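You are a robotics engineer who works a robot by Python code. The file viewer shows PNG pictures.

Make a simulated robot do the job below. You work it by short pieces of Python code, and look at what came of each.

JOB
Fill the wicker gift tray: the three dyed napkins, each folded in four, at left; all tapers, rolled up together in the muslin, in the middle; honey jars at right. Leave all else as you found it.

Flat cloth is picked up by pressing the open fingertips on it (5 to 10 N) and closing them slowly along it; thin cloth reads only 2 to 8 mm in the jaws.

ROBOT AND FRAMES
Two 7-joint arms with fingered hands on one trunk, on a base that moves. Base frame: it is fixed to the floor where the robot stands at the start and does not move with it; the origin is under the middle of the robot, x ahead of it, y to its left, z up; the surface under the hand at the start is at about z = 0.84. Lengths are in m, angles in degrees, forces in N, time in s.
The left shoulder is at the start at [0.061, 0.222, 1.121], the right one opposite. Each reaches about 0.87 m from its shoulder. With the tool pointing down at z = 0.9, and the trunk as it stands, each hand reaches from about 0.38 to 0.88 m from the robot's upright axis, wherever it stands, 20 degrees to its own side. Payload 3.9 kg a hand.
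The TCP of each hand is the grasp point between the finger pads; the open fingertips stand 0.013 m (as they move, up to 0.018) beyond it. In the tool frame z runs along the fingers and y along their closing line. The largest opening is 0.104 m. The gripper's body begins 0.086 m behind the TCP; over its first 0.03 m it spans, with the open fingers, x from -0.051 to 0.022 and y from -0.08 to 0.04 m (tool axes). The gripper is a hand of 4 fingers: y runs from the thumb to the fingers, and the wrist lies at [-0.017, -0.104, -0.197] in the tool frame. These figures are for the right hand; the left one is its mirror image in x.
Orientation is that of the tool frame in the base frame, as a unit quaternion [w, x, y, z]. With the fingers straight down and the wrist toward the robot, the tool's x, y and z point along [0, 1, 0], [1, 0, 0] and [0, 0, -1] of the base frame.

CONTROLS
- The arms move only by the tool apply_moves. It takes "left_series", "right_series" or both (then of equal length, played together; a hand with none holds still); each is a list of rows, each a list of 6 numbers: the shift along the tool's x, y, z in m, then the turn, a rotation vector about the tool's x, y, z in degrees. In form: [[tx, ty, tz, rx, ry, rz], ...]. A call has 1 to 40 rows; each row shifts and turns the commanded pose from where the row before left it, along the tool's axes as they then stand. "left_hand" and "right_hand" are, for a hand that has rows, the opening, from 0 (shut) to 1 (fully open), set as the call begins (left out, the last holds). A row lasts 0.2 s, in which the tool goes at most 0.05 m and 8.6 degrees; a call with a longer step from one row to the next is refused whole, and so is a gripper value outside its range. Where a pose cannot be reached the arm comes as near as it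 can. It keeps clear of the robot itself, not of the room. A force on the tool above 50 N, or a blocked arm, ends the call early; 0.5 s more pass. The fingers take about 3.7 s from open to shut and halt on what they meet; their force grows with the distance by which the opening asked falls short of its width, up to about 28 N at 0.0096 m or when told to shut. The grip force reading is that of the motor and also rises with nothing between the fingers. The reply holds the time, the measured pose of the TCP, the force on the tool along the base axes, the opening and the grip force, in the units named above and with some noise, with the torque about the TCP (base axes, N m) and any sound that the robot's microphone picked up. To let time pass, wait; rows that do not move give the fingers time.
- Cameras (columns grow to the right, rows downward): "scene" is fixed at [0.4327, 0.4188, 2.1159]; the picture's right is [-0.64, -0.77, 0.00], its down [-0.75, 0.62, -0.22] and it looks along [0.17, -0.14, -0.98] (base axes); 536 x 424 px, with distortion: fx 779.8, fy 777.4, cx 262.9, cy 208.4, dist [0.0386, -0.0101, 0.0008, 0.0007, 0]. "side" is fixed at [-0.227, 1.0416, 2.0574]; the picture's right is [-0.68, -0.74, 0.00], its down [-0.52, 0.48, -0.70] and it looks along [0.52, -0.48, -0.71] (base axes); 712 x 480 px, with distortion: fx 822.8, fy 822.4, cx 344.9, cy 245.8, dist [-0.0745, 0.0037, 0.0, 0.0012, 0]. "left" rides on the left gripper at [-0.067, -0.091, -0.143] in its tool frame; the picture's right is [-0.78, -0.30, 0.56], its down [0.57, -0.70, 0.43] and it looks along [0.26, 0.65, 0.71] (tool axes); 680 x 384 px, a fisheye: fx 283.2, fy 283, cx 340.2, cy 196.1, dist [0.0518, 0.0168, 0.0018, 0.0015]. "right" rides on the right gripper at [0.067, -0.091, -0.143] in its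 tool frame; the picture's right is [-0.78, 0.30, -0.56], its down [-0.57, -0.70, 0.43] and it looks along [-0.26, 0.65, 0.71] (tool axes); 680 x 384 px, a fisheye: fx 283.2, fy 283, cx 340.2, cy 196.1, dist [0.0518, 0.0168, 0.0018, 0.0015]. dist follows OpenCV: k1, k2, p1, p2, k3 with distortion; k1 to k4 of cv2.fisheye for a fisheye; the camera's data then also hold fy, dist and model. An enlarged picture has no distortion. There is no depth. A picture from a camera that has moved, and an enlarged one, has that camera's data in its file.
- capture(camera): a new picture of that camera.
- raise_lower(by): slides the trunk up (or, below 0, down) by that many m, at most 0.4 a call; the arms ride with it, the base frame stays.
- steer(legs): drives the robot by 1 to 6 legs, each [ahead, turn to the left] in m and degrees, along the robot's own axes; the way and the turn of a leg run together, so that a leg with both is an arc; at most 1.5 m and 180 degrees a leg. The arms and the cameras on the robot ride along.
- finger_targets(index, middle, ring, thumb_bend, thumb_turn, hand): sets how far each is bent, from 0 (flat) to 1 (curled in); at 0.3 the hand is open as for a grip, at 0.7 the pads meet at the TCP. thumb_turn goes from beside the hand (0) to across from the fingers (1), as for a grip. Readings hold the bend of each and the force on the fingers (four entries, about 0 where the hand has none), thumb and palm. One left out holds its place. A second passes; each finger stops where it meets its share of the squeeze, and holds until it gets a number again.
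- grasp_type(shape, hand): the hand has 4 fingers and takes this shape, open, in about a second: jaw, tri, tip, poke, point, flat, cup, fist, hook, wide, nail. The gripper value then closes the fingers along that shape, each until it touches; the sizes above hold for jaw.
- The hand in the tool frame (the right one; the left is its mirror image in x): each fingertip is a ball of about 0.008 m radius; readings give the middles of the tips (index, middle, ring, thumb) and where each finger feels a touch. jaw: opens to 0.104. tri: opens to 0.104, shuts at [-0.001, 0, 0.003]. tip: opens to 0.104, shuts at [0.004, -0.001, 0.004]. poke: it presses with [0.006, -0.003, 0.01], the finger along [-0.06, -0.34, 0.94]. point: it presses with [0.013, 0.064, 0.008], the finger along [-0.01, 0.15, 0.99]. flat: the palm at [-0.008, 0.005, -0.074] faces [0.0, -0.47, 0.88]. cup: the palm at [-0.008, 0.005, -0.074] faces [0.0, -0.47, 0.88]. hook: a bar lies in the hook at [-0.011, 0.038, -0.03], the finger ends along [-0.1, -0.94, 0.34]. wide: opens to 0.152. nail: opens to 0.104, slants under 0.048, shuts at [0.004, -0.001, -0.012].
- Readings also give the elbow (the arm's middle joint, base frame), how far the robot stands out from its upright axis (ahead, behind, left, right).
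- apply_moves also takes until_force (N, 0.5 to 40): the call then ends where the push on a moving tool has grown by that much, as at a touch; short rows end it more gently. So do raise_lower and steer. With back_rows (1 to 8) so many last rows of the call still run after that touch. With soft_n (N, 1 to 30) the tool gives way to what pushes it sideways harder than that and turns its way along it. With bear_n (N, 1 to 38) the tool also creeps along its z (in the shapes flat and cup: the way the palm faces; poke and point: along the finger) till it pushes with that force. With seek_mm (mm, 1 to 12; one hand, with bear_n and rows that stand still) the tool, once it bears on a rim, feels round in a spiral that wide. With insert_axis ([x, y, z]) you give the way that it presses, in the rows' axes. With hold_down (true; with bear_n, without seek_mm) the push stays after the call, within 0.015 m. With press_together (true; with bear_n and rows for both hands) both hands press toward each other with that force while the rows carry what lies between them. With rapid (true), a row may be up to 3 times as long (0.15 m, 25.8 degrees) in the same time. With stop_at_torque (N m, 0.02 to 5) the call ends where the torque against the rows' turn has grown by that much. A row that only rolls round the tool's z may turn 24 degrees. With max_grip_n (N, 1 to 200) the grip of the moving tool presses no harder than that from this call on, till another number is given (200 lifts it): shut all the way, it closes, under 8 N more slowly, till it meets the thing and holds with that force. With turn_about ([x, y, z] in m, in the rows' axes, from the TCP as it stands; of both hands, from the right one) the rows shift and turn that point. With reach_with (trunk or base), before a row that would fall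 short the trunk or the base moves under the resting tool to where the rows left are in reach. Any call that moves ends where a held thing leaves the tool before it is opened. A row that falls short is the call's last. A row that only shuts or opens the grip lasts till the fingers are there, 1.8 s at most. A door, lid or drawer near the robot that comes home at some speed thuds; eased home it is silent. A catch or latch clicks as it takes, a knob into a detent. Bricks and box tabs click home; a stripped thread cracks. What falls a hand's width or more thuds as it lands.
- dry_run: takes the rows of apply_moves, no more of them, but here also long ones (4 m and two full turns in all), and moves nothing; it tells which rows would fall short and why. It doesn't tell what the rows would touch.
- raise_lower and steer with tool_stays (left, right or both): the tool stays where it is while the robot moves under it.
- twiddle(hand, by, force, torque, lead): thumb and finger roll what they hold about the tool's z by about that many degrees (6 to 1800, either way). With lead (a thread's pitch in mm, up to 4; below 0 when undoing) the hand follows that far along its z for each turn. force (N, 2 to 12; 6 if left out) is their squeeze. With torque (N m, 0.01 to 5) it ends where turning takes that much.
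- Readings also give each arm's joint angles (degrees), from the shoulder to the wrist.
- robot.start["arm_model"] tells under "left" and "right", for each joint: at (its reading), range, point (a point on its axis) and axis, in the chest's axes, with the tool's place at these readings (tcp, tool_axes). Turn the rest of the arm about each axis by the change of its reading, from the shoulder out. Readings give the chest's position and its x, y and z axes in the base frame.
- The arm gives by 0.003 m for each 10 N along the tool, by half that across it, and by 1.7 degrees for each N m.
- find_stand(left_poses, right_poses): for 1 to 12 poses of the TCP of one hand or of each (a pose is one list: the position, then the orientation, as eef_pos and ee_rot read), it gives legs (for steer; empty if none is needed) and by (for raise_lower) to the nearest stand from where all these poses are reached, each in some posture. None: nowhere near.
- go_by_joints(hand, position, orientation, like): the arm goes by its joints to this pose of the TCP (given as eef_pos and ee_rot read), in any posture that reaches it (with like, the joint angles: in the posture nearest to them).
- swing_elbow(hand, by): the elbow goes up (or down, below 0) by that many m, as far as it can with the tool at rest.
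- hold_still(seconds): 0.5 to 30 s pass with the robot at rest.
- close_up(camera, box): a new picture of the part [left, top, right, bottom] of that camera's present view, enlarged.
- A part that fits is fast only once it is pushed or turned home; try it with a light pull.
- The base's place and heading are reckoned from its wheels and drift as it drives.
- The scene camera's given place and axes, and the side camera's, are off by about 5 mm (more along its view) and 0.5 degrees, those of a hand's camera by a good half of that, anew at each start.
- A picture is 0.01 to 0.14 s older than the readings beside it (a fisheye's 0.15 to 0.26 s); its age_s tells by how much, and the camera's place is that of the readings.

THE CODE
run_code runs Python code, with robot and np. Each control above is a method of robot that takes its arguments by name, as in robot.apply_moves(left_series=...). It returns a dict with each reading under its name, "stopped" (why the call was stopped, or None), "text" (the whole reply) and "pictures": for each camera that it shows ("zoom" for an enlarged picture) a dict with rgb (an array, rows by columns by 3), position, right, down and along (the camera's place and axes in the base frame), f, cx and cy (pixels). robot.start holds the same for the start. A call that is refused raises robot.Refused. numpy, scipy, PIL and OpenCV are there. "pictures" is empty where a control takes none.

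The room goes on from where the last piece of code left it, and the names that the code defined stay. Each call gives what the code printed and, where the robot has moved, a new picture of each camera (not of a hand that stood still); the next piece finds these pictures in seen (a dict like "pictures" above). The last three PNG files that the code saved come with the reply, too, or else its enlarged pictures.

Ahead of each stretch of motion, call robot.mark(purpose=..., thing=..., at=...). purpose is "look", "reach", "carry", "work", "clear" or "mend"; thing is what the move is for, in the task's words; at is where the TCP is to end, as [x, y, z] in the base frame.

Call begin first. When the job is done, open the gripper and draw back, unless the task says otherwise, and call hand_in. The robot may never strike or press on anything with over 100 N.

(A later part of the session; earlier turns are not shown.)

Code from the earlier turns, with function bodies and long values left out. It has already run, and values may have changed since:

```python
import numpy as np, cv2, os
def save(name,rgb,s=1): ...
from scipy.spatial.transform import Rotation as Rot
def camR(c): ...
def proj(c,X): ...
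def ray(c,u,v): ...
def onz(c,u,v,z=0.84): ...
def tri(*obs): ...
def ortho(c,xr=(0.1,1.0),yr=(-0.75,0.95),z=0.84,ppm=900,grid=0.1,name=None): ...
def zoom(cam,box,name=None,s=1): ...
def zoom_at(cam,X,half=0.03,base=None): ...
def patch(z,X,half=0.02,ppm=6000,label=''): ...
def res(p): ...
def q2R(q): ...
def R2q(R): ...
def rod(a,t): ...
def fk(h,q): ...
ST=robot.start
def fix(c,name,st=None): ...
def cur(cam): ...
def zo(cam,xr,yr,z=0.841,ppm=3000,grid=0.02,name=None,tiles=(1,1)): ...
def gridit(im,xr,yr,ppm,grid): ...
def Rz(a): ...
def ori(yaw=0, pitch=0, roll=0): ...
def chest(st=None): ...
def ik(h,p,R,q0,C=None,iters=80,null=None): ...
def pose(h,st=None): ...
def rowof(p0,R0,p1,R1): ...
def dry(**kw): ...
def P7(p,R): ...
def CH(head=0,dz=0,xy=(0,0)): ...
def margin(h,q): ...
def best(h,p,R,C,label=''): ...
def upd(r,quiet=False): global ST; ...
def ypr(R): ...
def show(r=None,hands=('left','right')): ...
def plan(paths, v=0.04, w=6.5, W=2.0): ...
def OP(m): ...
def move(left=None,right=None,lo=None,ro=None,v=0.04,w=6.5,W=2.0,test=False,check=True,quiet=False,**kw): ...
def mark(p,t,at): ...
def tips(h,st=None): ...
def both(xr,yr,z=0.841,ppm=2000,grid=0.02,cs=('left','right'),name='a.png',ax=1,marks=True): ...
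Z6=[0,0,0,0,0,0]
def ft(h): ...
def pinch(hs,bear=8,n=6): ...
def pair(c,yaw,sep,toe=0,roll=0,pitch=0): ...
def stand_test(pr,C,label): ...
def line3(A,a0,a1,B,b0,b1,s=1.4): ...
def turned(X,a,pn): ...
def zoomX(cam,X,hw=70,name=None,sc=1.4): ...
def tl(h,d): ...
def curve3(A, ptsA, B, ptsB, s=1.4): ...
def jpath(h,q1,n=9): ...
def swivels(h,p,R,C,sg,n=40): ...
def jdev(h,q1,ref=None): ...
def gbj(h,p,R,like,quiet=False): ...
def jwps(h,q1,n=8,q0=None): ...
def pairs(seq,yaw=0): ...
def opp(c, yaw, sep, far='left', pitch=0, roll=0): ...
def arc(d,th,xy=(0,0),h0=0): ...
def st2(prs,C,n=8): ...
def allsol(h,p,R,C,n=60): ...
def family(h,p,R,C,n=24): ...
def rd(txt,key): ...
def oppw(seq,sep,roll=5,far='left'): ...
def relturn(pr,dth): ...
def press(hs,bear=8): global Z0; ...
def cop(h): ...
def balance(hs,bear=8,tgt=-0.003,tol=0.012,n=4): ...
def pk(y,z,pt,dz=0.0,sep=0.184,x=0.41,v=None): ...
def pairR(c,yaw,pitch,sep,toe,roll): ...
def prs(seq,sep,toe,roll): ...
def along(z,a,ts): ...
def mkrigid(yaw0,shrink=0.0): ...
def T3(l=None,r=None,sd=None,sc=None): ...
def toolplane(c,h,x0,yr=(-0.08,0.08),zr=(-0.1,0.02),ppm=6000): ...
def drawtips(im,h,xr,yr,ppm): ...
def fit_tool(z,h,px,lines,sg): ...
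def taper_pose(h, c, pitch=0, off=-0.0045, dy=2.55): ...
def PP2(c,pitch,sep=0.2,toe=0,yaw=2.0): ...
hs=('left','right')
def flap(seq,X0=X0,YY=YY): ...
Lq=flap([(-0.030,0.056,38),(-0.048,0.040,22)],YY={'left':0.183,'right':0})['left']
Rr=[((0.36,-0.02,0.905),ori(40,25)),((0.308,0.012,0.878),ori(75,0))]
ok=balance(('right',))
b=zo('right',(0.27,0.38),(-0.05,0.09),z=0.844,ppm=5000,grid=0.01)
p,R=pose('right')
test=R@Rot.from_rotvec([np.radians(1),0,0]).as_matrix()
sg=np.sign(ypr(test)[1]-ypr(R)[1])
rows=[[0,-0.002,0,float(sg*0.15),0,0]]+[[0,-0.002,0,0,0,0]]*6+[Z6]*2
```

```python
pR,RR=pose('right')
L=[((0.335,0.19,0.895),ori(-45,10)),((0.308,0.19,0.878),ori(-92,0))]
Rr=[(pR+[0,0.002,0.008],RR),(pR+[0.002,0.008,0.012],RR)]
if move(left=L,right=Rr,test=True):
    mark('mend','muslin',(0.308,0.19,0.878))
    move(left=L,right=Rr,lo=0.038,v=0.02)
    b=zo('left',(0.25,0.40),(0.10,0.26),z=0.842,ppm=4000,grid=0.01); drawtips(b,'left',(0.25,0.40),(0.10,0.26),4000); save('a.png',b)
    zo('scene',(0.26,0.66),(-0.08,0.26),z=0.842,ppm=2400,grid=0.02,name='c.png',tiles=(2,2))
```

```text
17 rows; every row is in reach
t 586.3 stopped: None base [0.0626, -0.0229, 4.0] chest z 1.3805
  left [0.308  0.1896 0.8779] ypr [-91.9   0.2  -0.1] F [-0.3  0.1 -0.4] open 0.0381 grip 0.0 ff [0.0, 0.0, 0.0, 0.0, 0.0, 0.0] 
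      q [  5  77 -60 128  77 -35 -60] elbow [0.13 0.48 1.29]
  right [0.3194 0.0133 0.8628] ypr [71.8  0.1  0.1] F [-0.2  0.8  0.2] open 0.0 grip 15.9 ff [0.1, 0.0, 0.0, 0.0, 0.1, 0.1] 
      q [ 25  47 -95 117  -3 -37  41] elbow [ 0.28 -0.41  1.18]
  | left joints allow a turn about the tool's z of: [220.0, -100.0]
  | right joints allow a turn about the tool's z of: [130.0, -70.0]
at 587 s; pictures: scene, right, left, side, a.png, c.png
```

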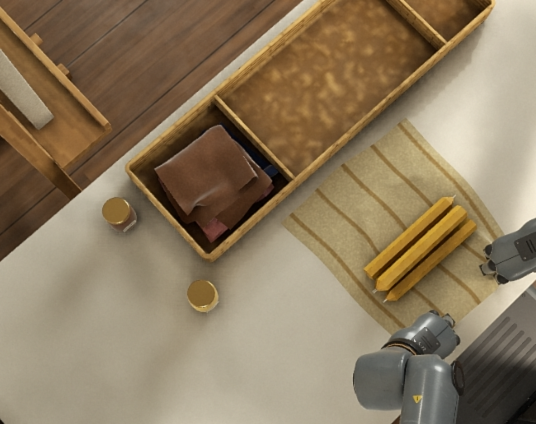

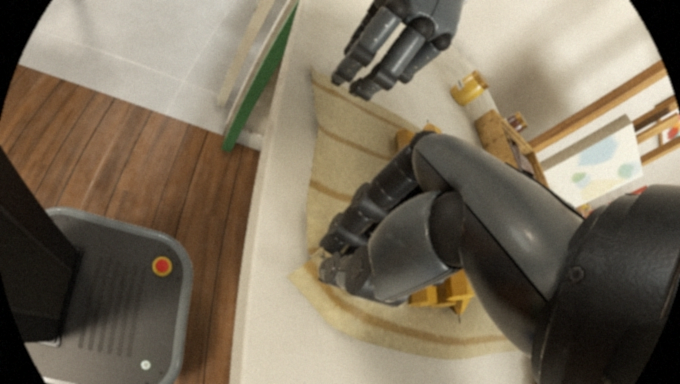

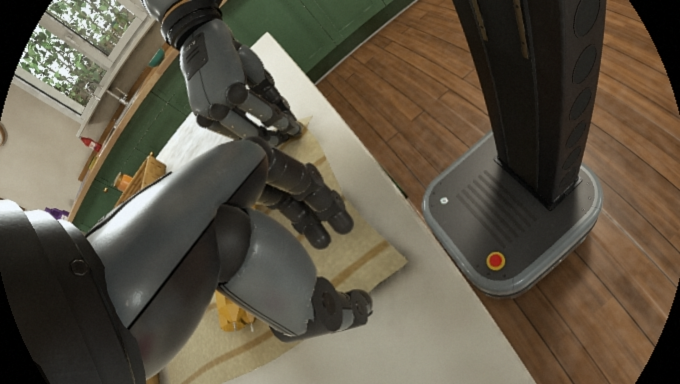

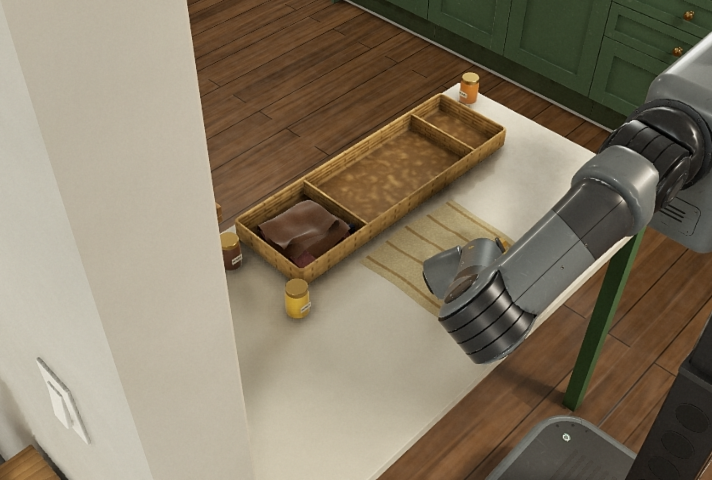

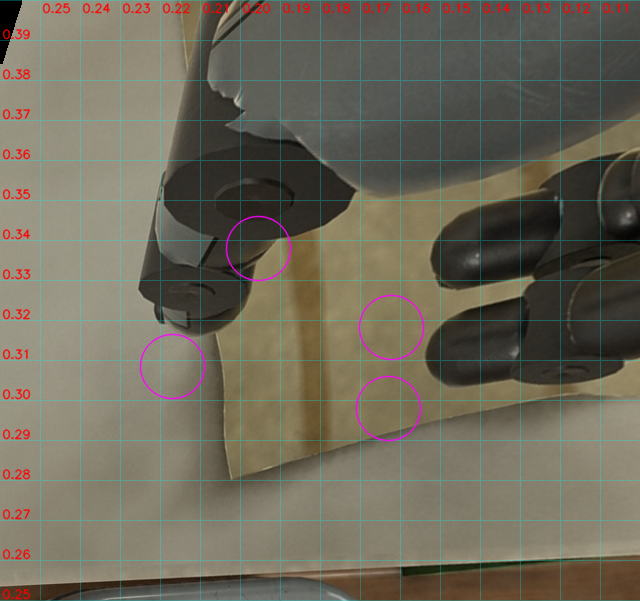

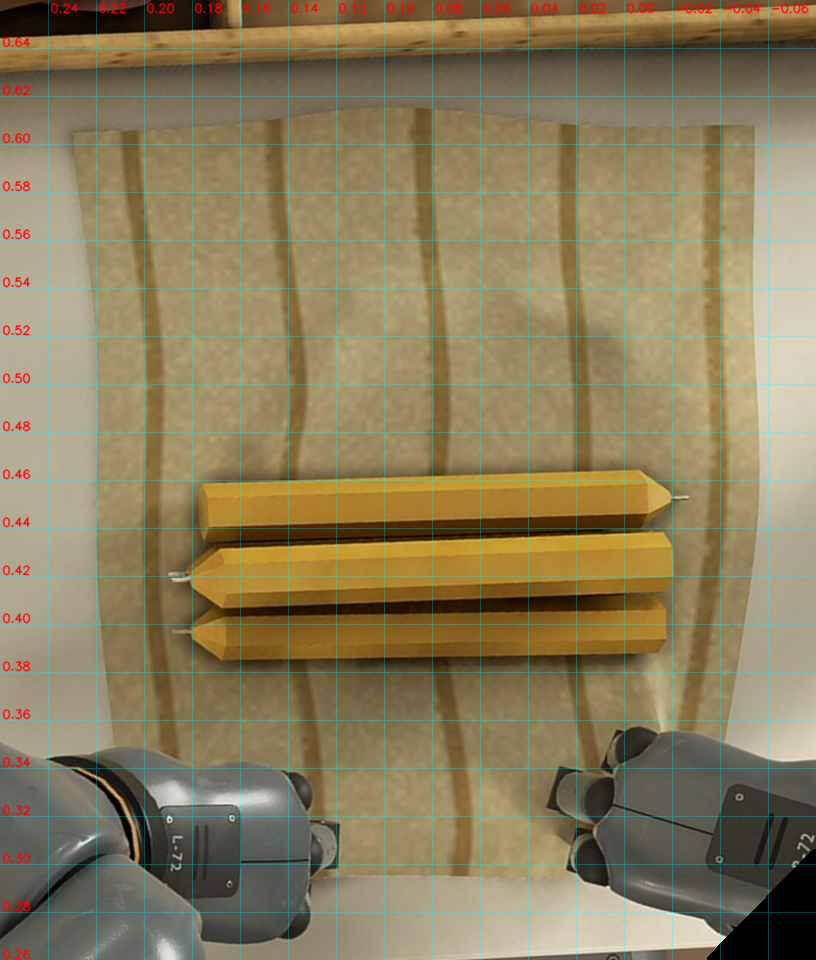

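```python
mark('mend','muslin',(0.3105,0.1655,0.853))
move(left=[((0.3105,0.168,0.868),ori(-78,0)),((0.3105,0.1655,0.858),ori(-78,0))],v=0.012,quiet=True)
press(('left',)); ok=balance(('left',)); print(ok); show(None,('left',))
b=zo('left',(0.26,0.37),(0.09,0.23),z=0.842,ppm=5000,grid=0.01); drawtips(b,'left',(0.26,0.37),(0.09,0.23),5000); save('a.png',b)
```

```text
cop {'left': 0.0226} [np.float64(-0.5)]
cop {'left': 0.0068} [np.float64(-0.9)]
True
t 590.8 stopped: None base [0.0626, -0.0229, 4.0] chest z 1.3804
  left [0.3112 0.1644 0.8545] ypr [-78.2  -0.9   0.2] F [-0.7  1.2  6.8] open 0.0393 grip 0.0 ff [0.0, 0.1, 0.0, 0.0, 0.1, 0.0] 
      q [ -3  70 -58 126  57 -28 -40] elbow [0.1  0.47 1.26]
  | left joints allow a turn about the tool's z of: [230.0, -80.0]
at 591 s; pictures: scene, left, side, a.png
```

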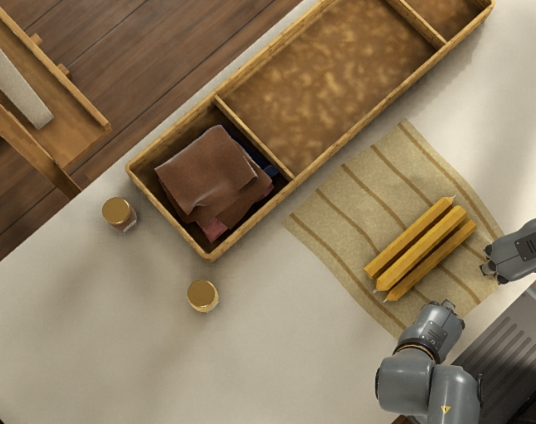

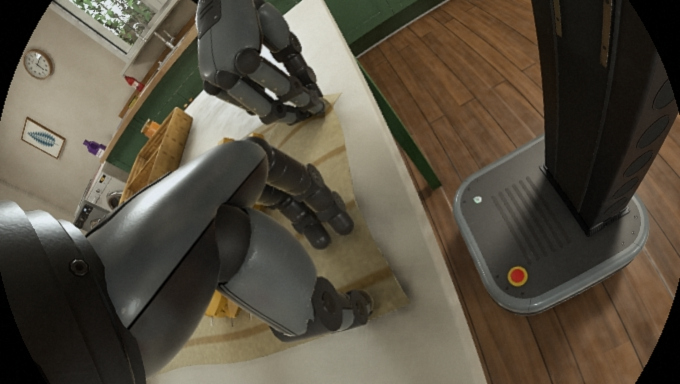

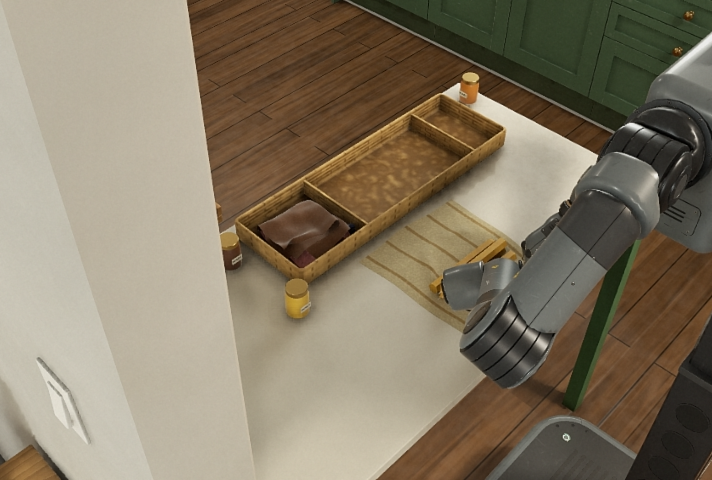

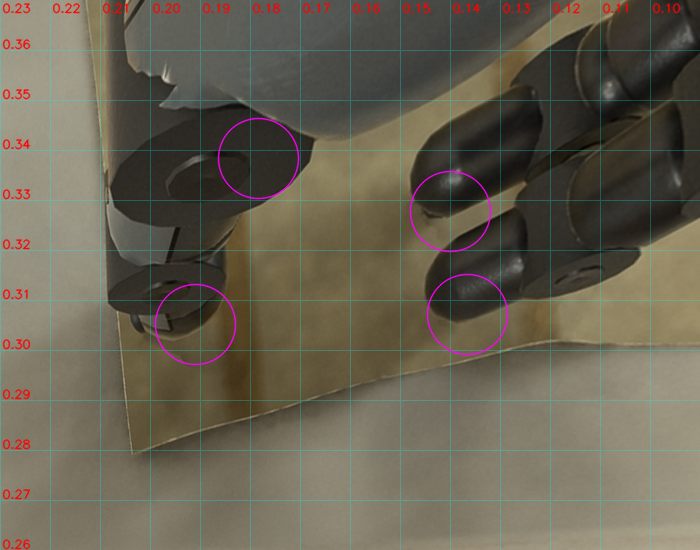

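```python
pR,RR=pose('right')
move(right=[(pR+[0.001,0.024,0.002],ori(82,0))],v=0.012,quiet=True)
rows=[[0,-0.0016,0,0,0,0]]*7+[Z6]*2
upd(robot.apply_moves(left_series=rows,left_hand=0,bear_n=8,max_grip_n=16),True); show(None,hs)
print(ST['left_fingertips'])
zoomX('left',pose('left')[0],hw=70,name='a.png')
zo('scene',(0.26,0.66),(-0.08,0.26),z=0.842,ppm=2400,grid=0.02,name='c.png',tiles=(2,2))
```

```text
t 594.6 stopped: None base [0.0626, -0.0229, 4.0] chest z 1.3803
  left [0.3092 0.1738 0.8549] ypr [-78.3  -0.9   0.5] F [ 0.6 -2.1  7.2] open 0.0 grip 15.8 ff [0.1, 0.0, 0.1, 0.0, 0.0, 0.0] 
      q [ -3  72 -59 126  59 -26 -42] elbow [0.1  0.47 1.27]
  right [0.3207 0.0366 0.8649] ypr [82.1 -0.  -0.2] F [-0.3  1.  -0.1] open 0.0 grip 15.9 ff [0.0, 0.0, 0.0, 0.0, 0.0, 0.0] 
      q [  34   43 -100  115    6  -34   33] elbow [ 0.32 -0.39  1.19]
  | left joints allow a turn about the tool's z of: [230.0, -80.0]
[[-0.0076, 0.0026, 0.0046], [0.0122, 0.0034, 0.0035], [0.03, -0.0076, -0.0581], [-0.0003, -0.0108, 0.0032]]
at 595 s; pictures: scene, right, left, side, a.png, c.png
```

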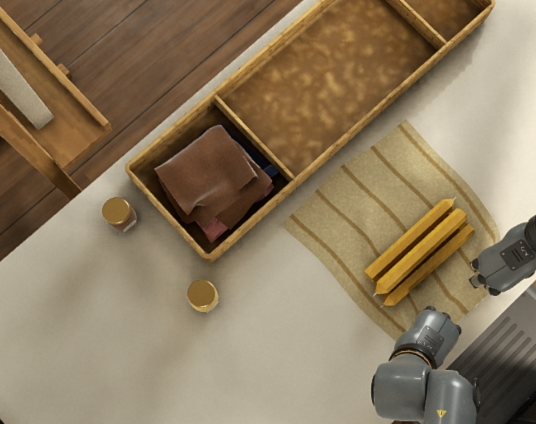

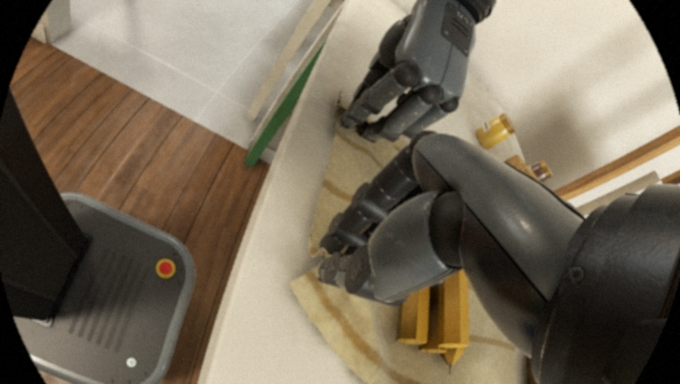

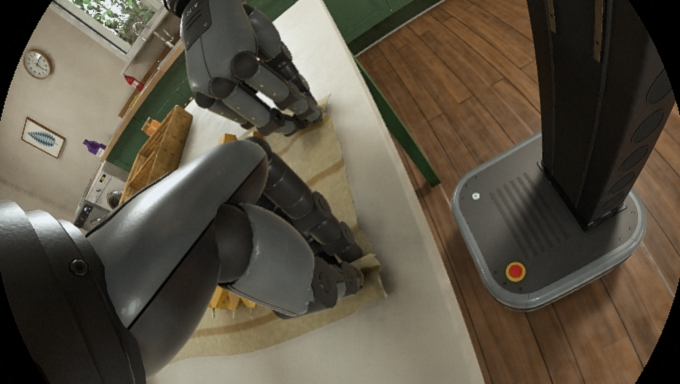

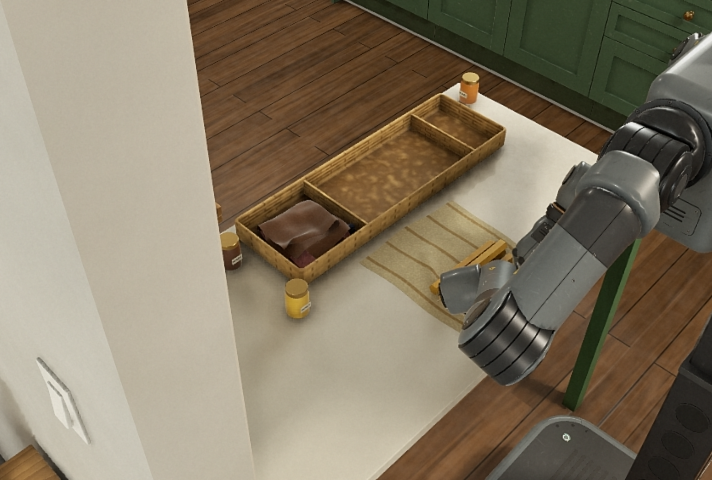

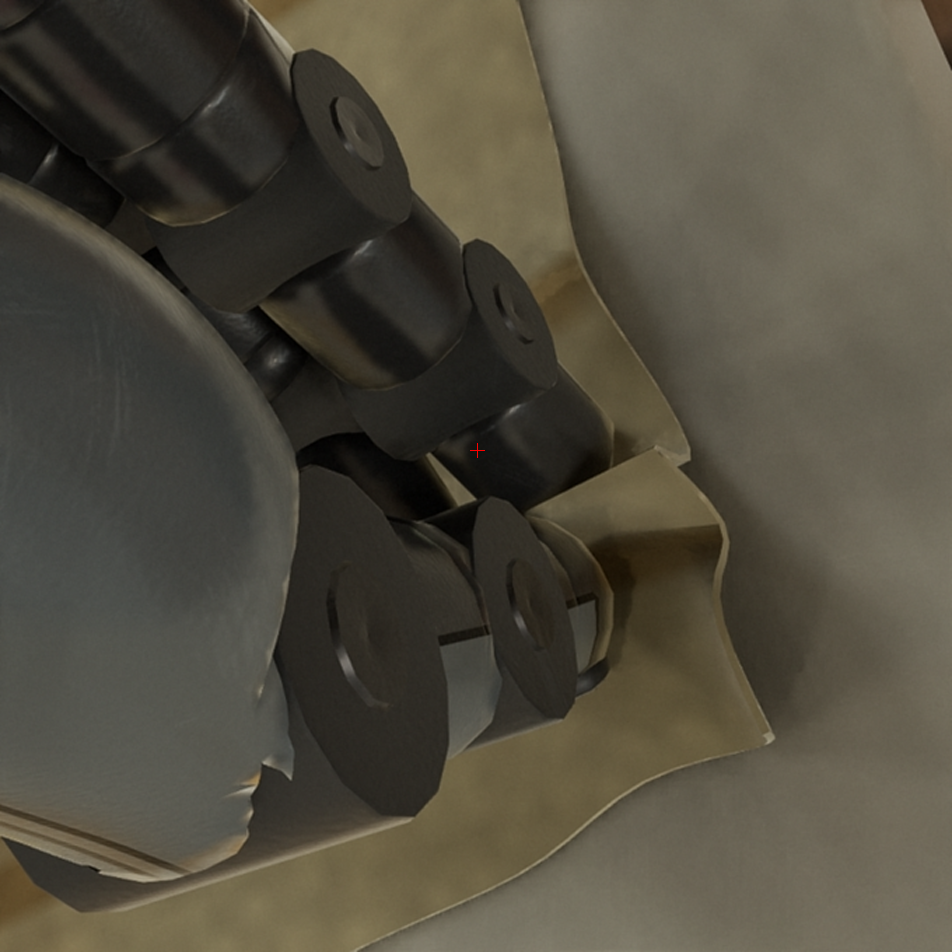

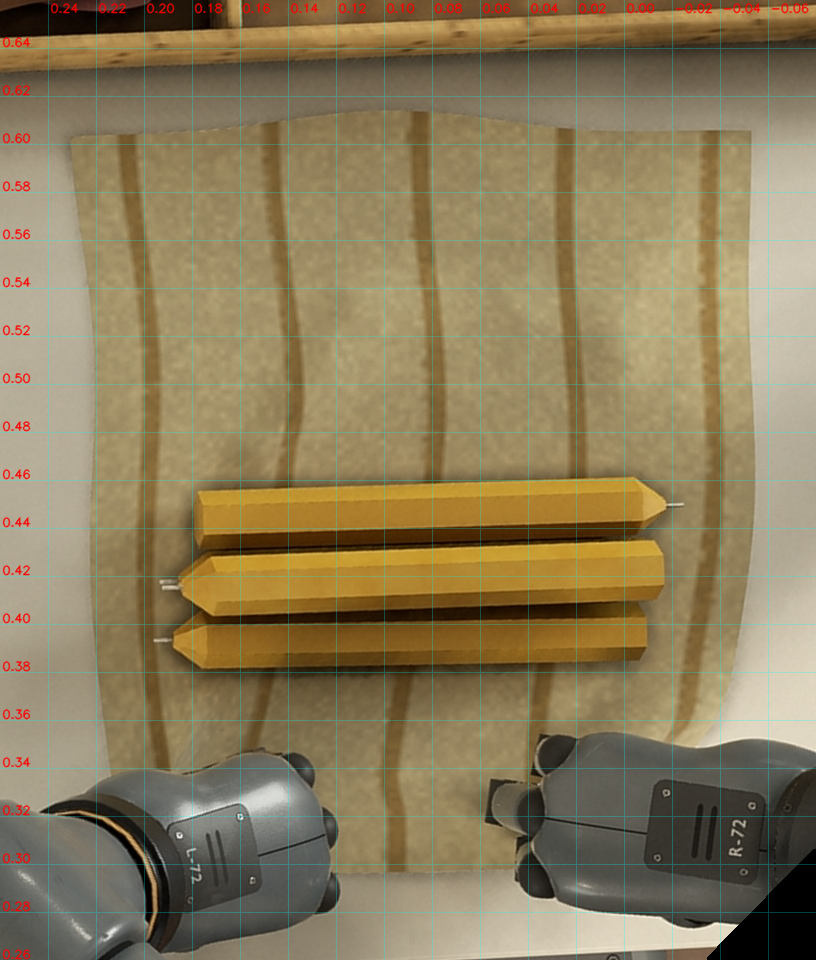

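```python
X0={'left':0.392,'right':0.397}; YY={'left':0.161,'right':0.022}; YW={'left':-84,'right':87}
def flap2(seq,X0=X0,YY=YY,YW=YW):
    out={'left':[],'right':[]}
    for it in seq:
        dy=it[4] if len(it)>4 else 0
        for h,sg in(('left',-1),('right',1)):
            R=Rot.from_euler('y',it[2],degrees=True).as_matrix()@ori(YW[h]); R=Rz(1.5)@R@np.eye(3) if False else R
            P_=np.array([X0[h]+it[0],YY[h]-sg*dy,0.843+it[1]])
            out[h].append((P_-0.010*R[:,2],R)+tuple(it[3:4]))
    return out
for rm in (45,60,70):
    seq=[(-0.074,0.025,8),(-0.052,0.054,25),(-0.01,0.072,rm*0.75),(0.022,0.068,rm),(0.042,0.060,rm),(0.07,0.09,rm*0.8,0.02,0.03)]
    print(rm); move(**flap2(seq),test=True)
```

```text
45
13 rows; every row is in reach
60
15 rows; every row is in reach
70
17 rows; every row is in reach
at 595 s; pictures: scene, side
```

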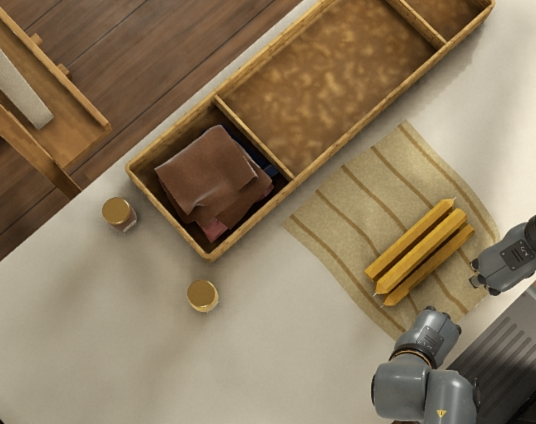

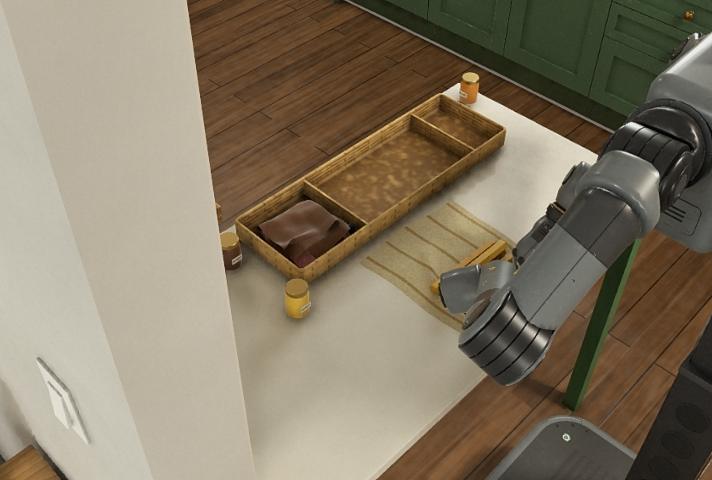

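```python
mark('work','muslin',(0.428,0.022,0.916))
move(**flap2([(-0.074,0.025,8),(-0.052,0.054,24),(-0.012,0.072,45),(0.020,0.068,60)]),v=0.014,w=5.5)
zoomX('side',[0.41,0.10,0.88],hw=75,name='a.png'); zoomX('scene',[0.41,0.09,0.88],hw=100,name='b.png')
```

```text
t 598.0 stopped: None base [0.0626, -0.0229, 4.0] chest z 1.3794
  left [0.4201 0.1634 0.9121] ypr [-86.8   5.4 -60.1] F [-1.5 -0.3 -0.4] open 0.0 grip 15.9 ff [0.0, 0.1, 0.0, 0.0, 0.0, 0.0] 
      q [ 40  35 -60  60 116 -96 -46] elbow [0.31 0.34 1.21]
  right [0.4255 0.0233 0.9157] ypr [88.6  2.6 60.2] F [-0.3  1.8 -1.3] open 0.0 grip 15.9 ff [0.0, 0.0, 0.0, 0.0, 0.1, 0.0] 
      q [  73   13 -146   53   27   72   99] elbow [ 0.43 -0.21  1.28]
  | left joints allow a turn about the tool's z of: [20.0, -190.0]
  | right joints allow a turn about the tool's z of: [60.0, -10.0]
at 598 s; pictures: scene, right, left, side, a.png, b.png
```

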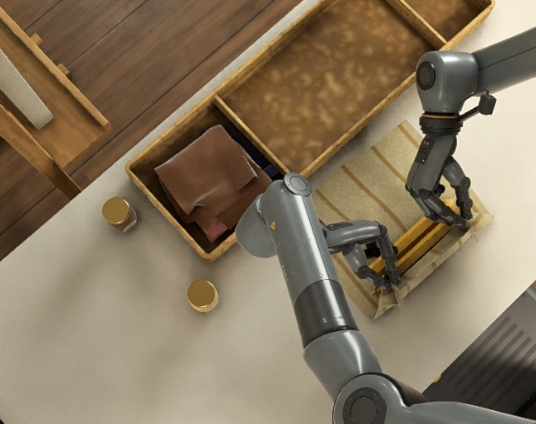

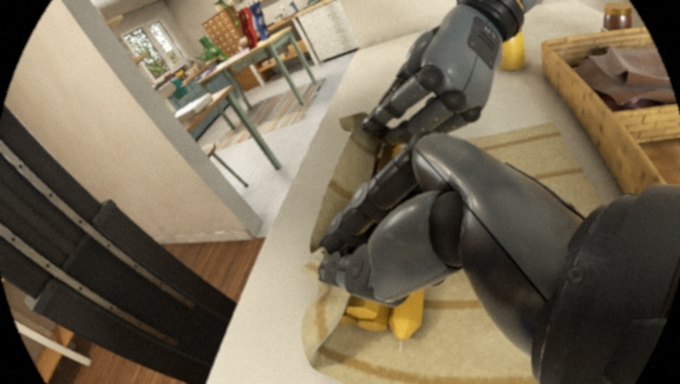

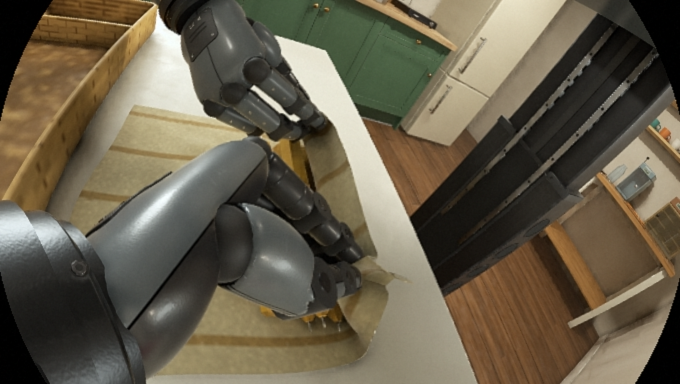

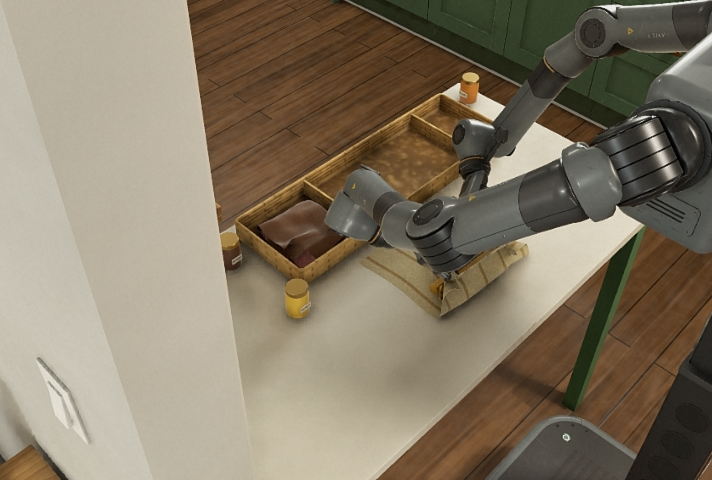

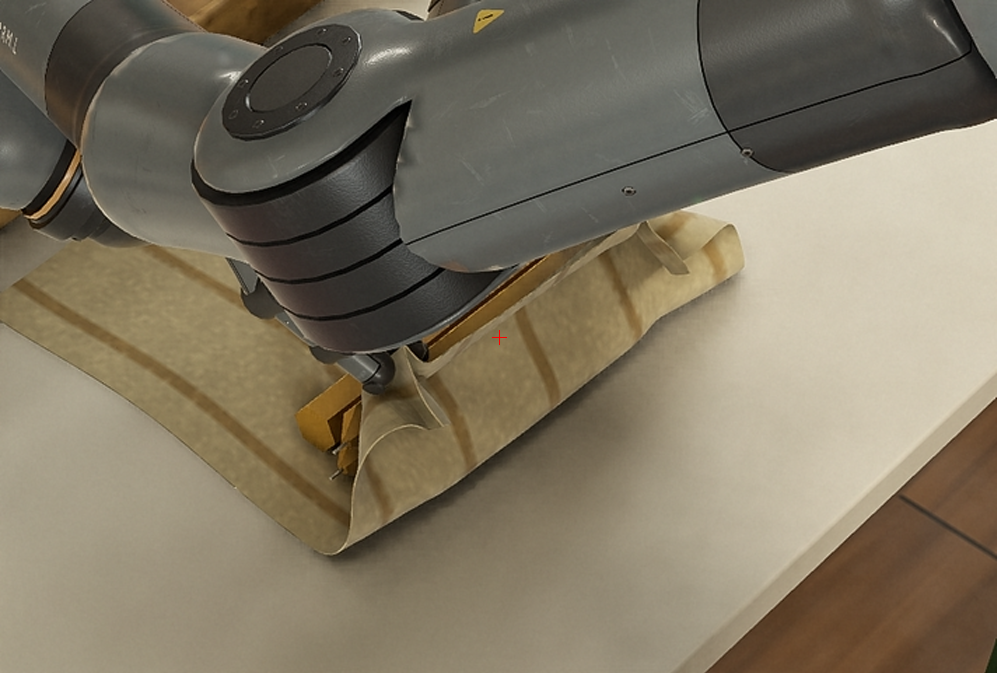

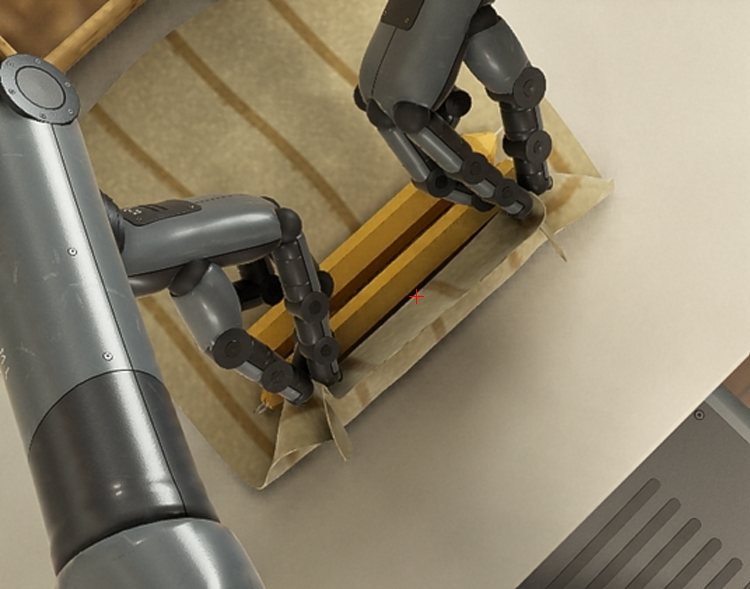

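```python
zo('scene',(0.35,0.50),(-0.08,0.24),z=0.86,ppm=3000,grid=0.01,name='a.png',tiles=(1,2))
zoomX('left',[0.41,0.195,0.865],hw=55,name='b.png'); zoomX('right',[0.41,-0.02,0.865],hw=55,name='c.png')
```

```text
at 598 s; pictures: a.png, b.png, c.png
```

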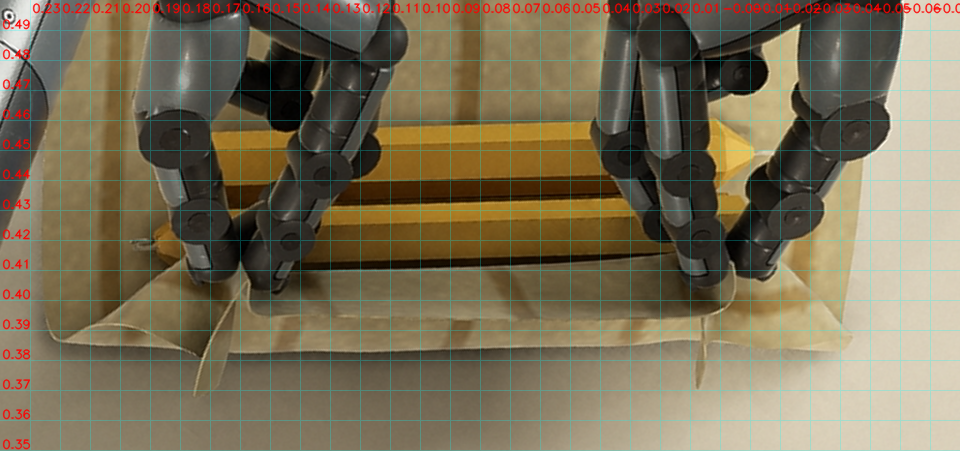

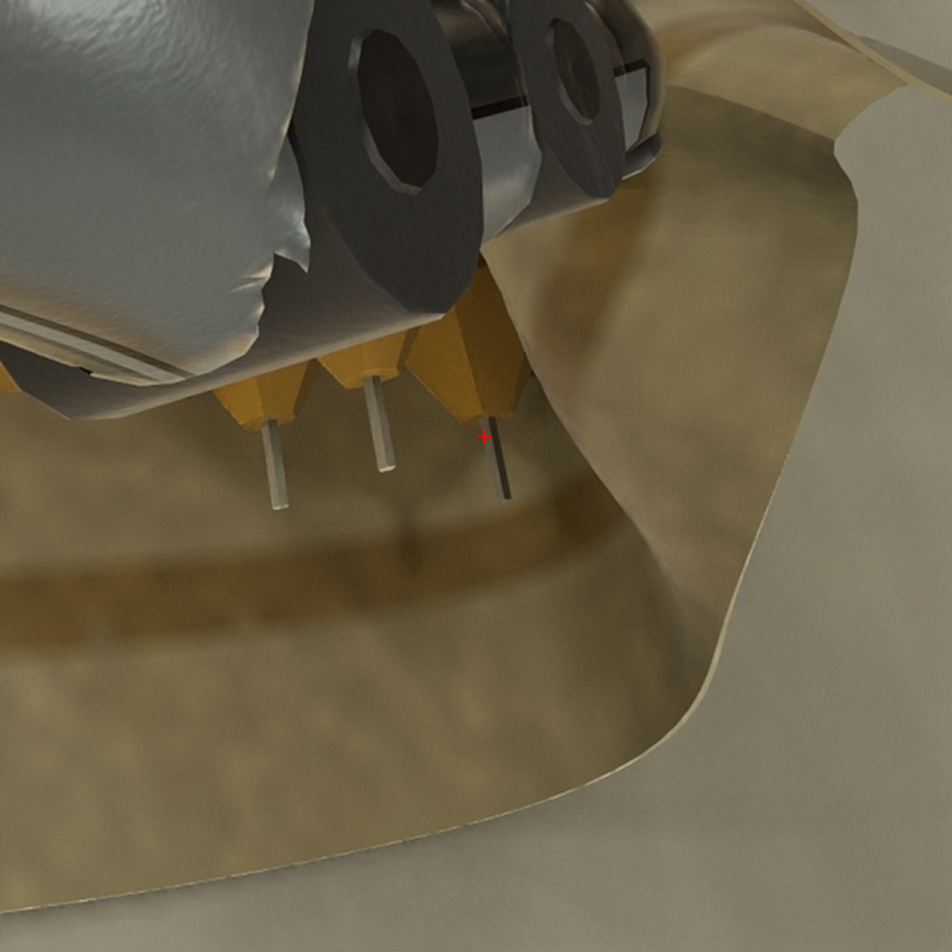

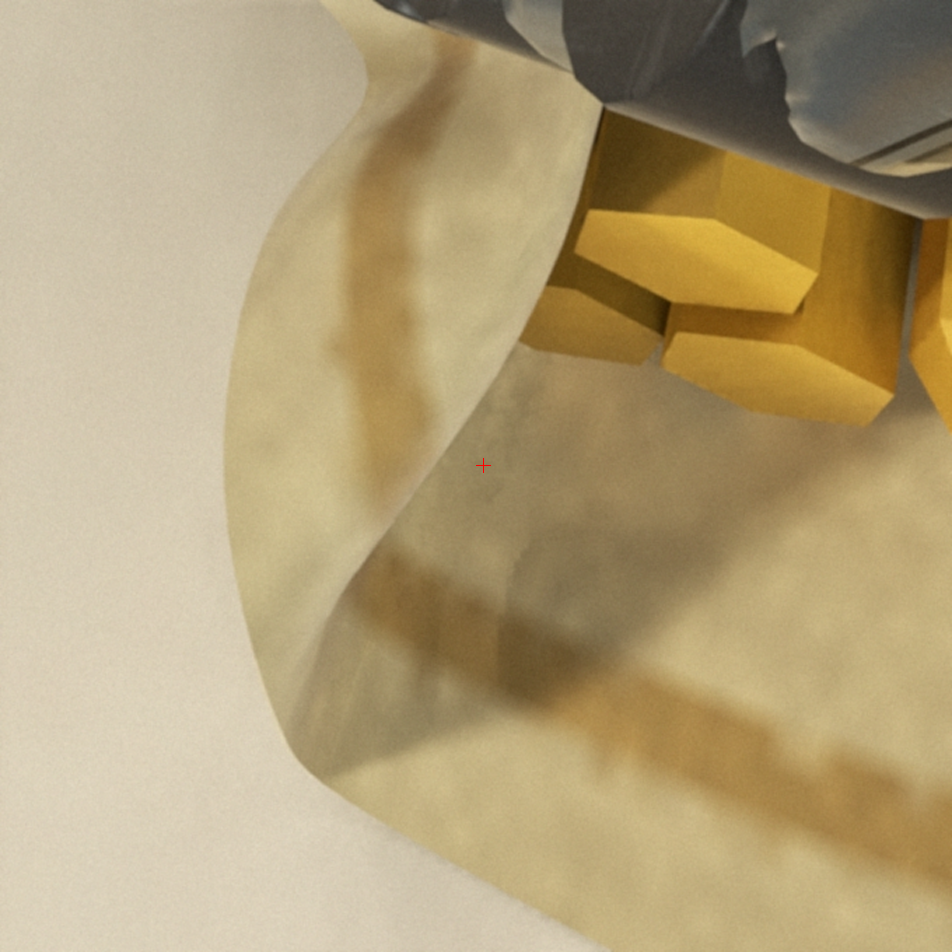

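```python
seq=flap2([(0.046,0.066,60)])
if move(**seq,test=True):
    mark('work','muslin',(0.452,0.022,0.914))
    move(**seq,v=0.006)
    zo('scene',(0.35,0.52),(-0.08,0.24),z=0.86,ppm=3000,grid=0.01,name='a.png',tiles=(1,2))
    zoomX('left',[0.43,0.195,0.865],hw=60,name='b.png'); zoomX('right',[0.43,-0.02,0.865],hw=60,name='c.png')
```

```text
3 rows; every row is in reach
t 599.8 stopped: None base [0.0626, -0.0229, 4.0] chest z 1.3795
  left [0.4469 0.1608 0.9136] ypr [-86.8   5.4 -60.1] F [-1.3 -0.1 -0.2] open 0.0 grip 15.7 ff [0.1, 0.0, 0.0, 0.0, 0.0, 0.0] 
      q [  44   29  -59   48  115 -100  -49] elbow [0.34 0.31 1.21]
  right [0.4519 0.0214 0.9134] ypr [88.5  2.5 60.1] F [-0.9  1.8 -1.2] open 0.0 grip 15.6 ff [0.0, 0.0, 0.0, 0.1, 0.0, 0.0] 
      q [  65   12 -137   36   15   79  106] elbow [ 0.41 -0.22  1.24]
  | left joints allow a turn about the tool's z of: [10.0, -180.0]
  | right joints allow a turn about the tool's z of: [60.0, 0.0]
at 600 s; pictures: scene, right, left, side, a.png, b.png, c.png
```

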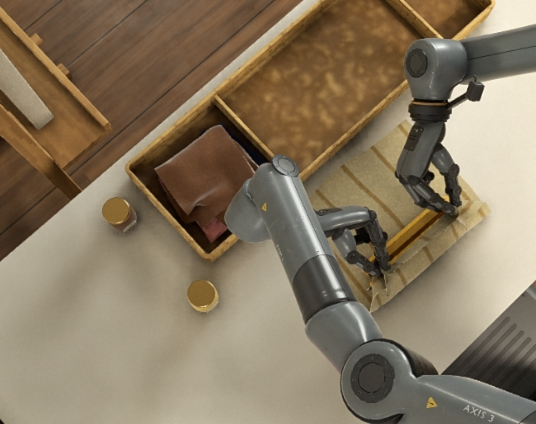

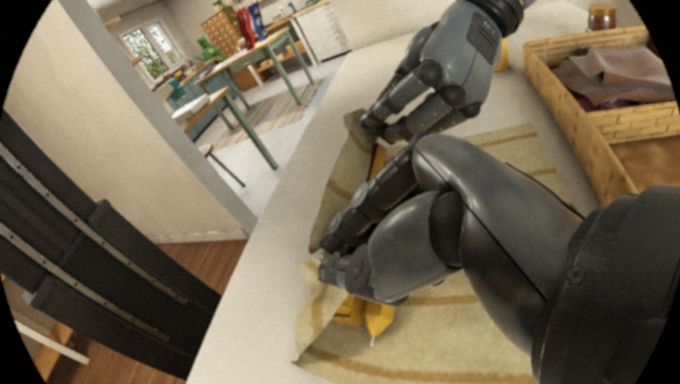

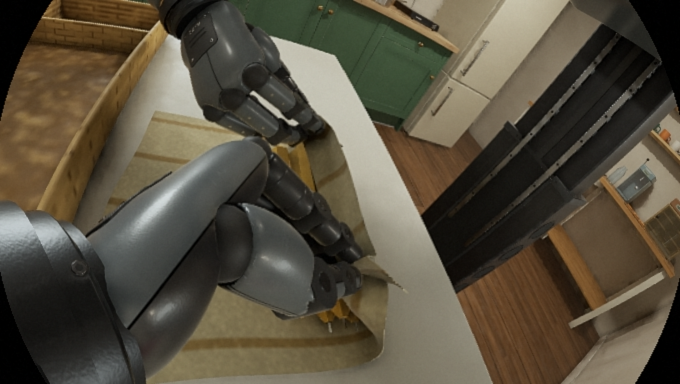

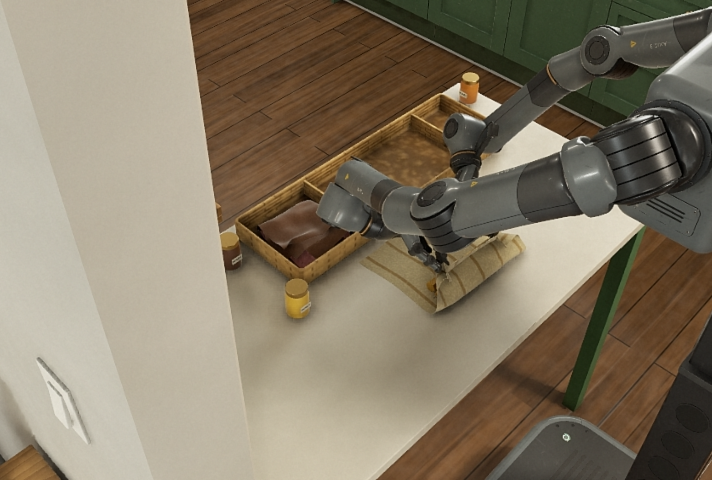

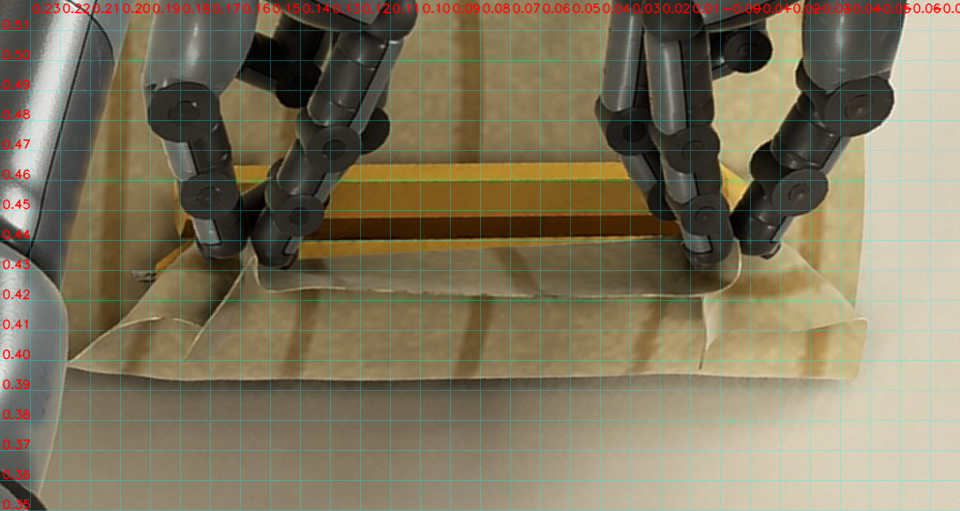

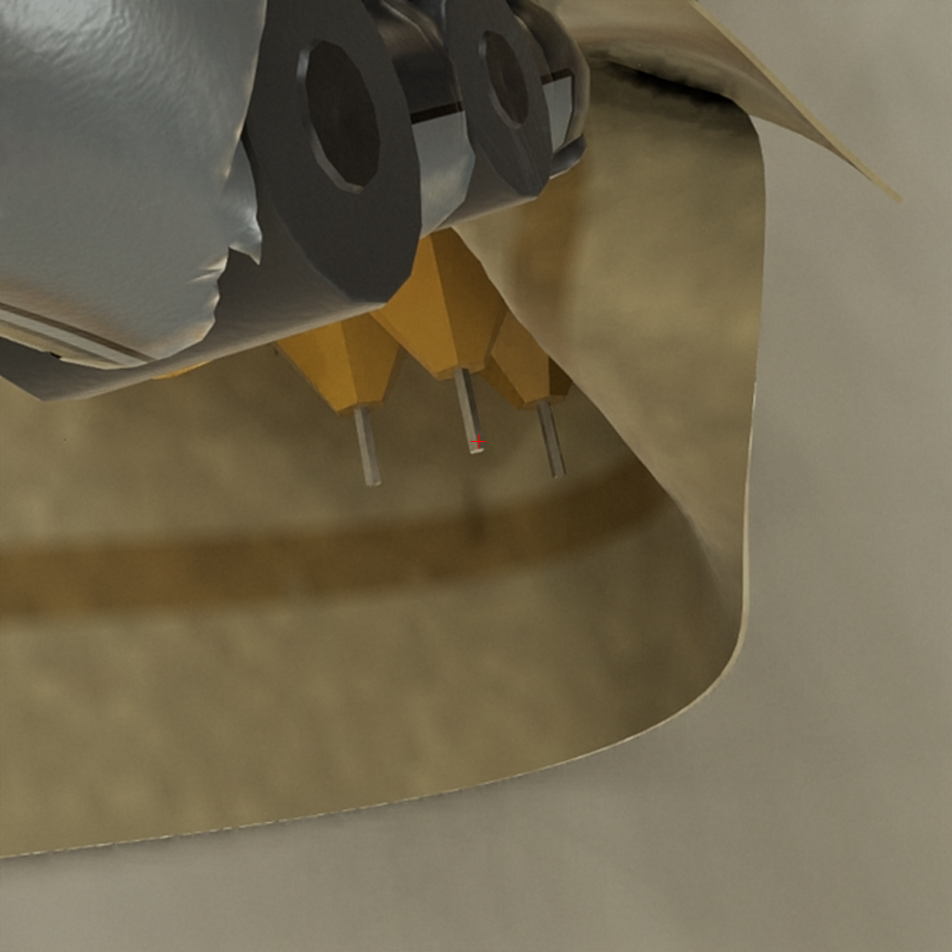

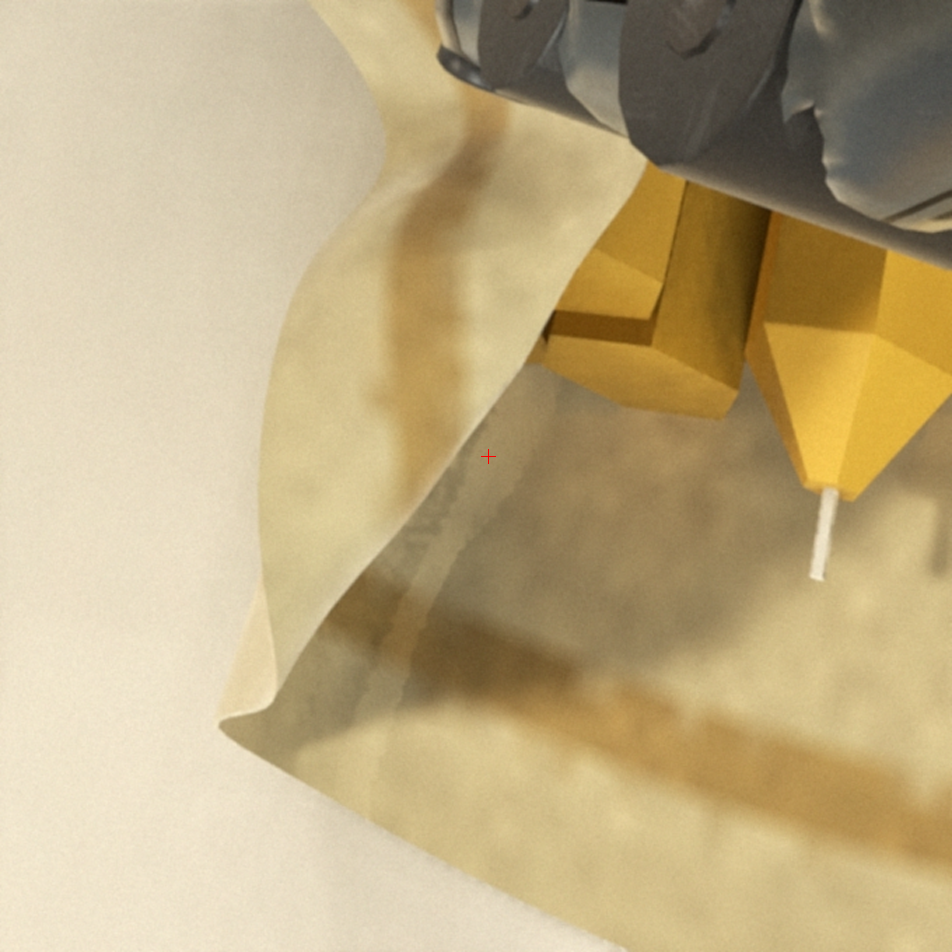

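```python
for rr in (56,52,46):
    seq=flap2([(0.060,0.056,58),(0.072,0.043,rr)])
    if move(**seq,test=True): break
else: seq=None
print(rr)
if seq:
    mark('work','muslin',(0.477,0.022,0.892))
    move(**seq,v=0.006,w=3)
    zo('scene',(0.37,0.53),(-0.08,0.24),z=0.86,ppm=3000,grid=0.01,name='a.png',tiles=(1,2))
    zoomX('left',[0.45,0.195,0.865],hw=65,name='b.png'); zoomX('right',[0.45,-0.02,0.865],hw=65,name='c.png')
```

```text
3 rows; right hand would fall short: row 3 (row 3: joint 3 at its end (1 is at the shoulder); short by 0.009 m and 1.0 degrees; another posture of the arm reaches the last pose; with reach_with the robot looks for a place from which the rows are in reach)
4 rows; every row is in reach
52
t 601.7 stopped: None base [0.0626, -0.0229, 4.0] chest z 1.3804
  left [0.4711 0.1615 0.8925] ypr [-86.4   4.3 -52. ] F [-1.1 -0.4  0.6] open 0.0 grip 15.6 ff [0.0, 0.1, 0.1, 0.0, 0.0, 0.0] 
      q [ 46  26 -59  43 112 -96 -57] elbow [0.34 0.29 1.21]
  right [0.477  0.0222 0.8928] ypr [88.1  2.6 52.1] F [-0.6  1.8 -0.8] open 0.0 grip 16.0 ff [0.1, 0.0, 0.0, 0.0, 0.1, 0.0] 
      q [  60   10 -128   26    4   78  105] elbow [ 0.4  -0.21  1.22]
  | left joints allow a turn about the tool's z of: [0.0, -180.0]
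  | right joints allow a turn about the tool's z of: [60.0, 0.0]
at 602 s; pictures: scene, right, left, side, a.png, b.png, c.png
```

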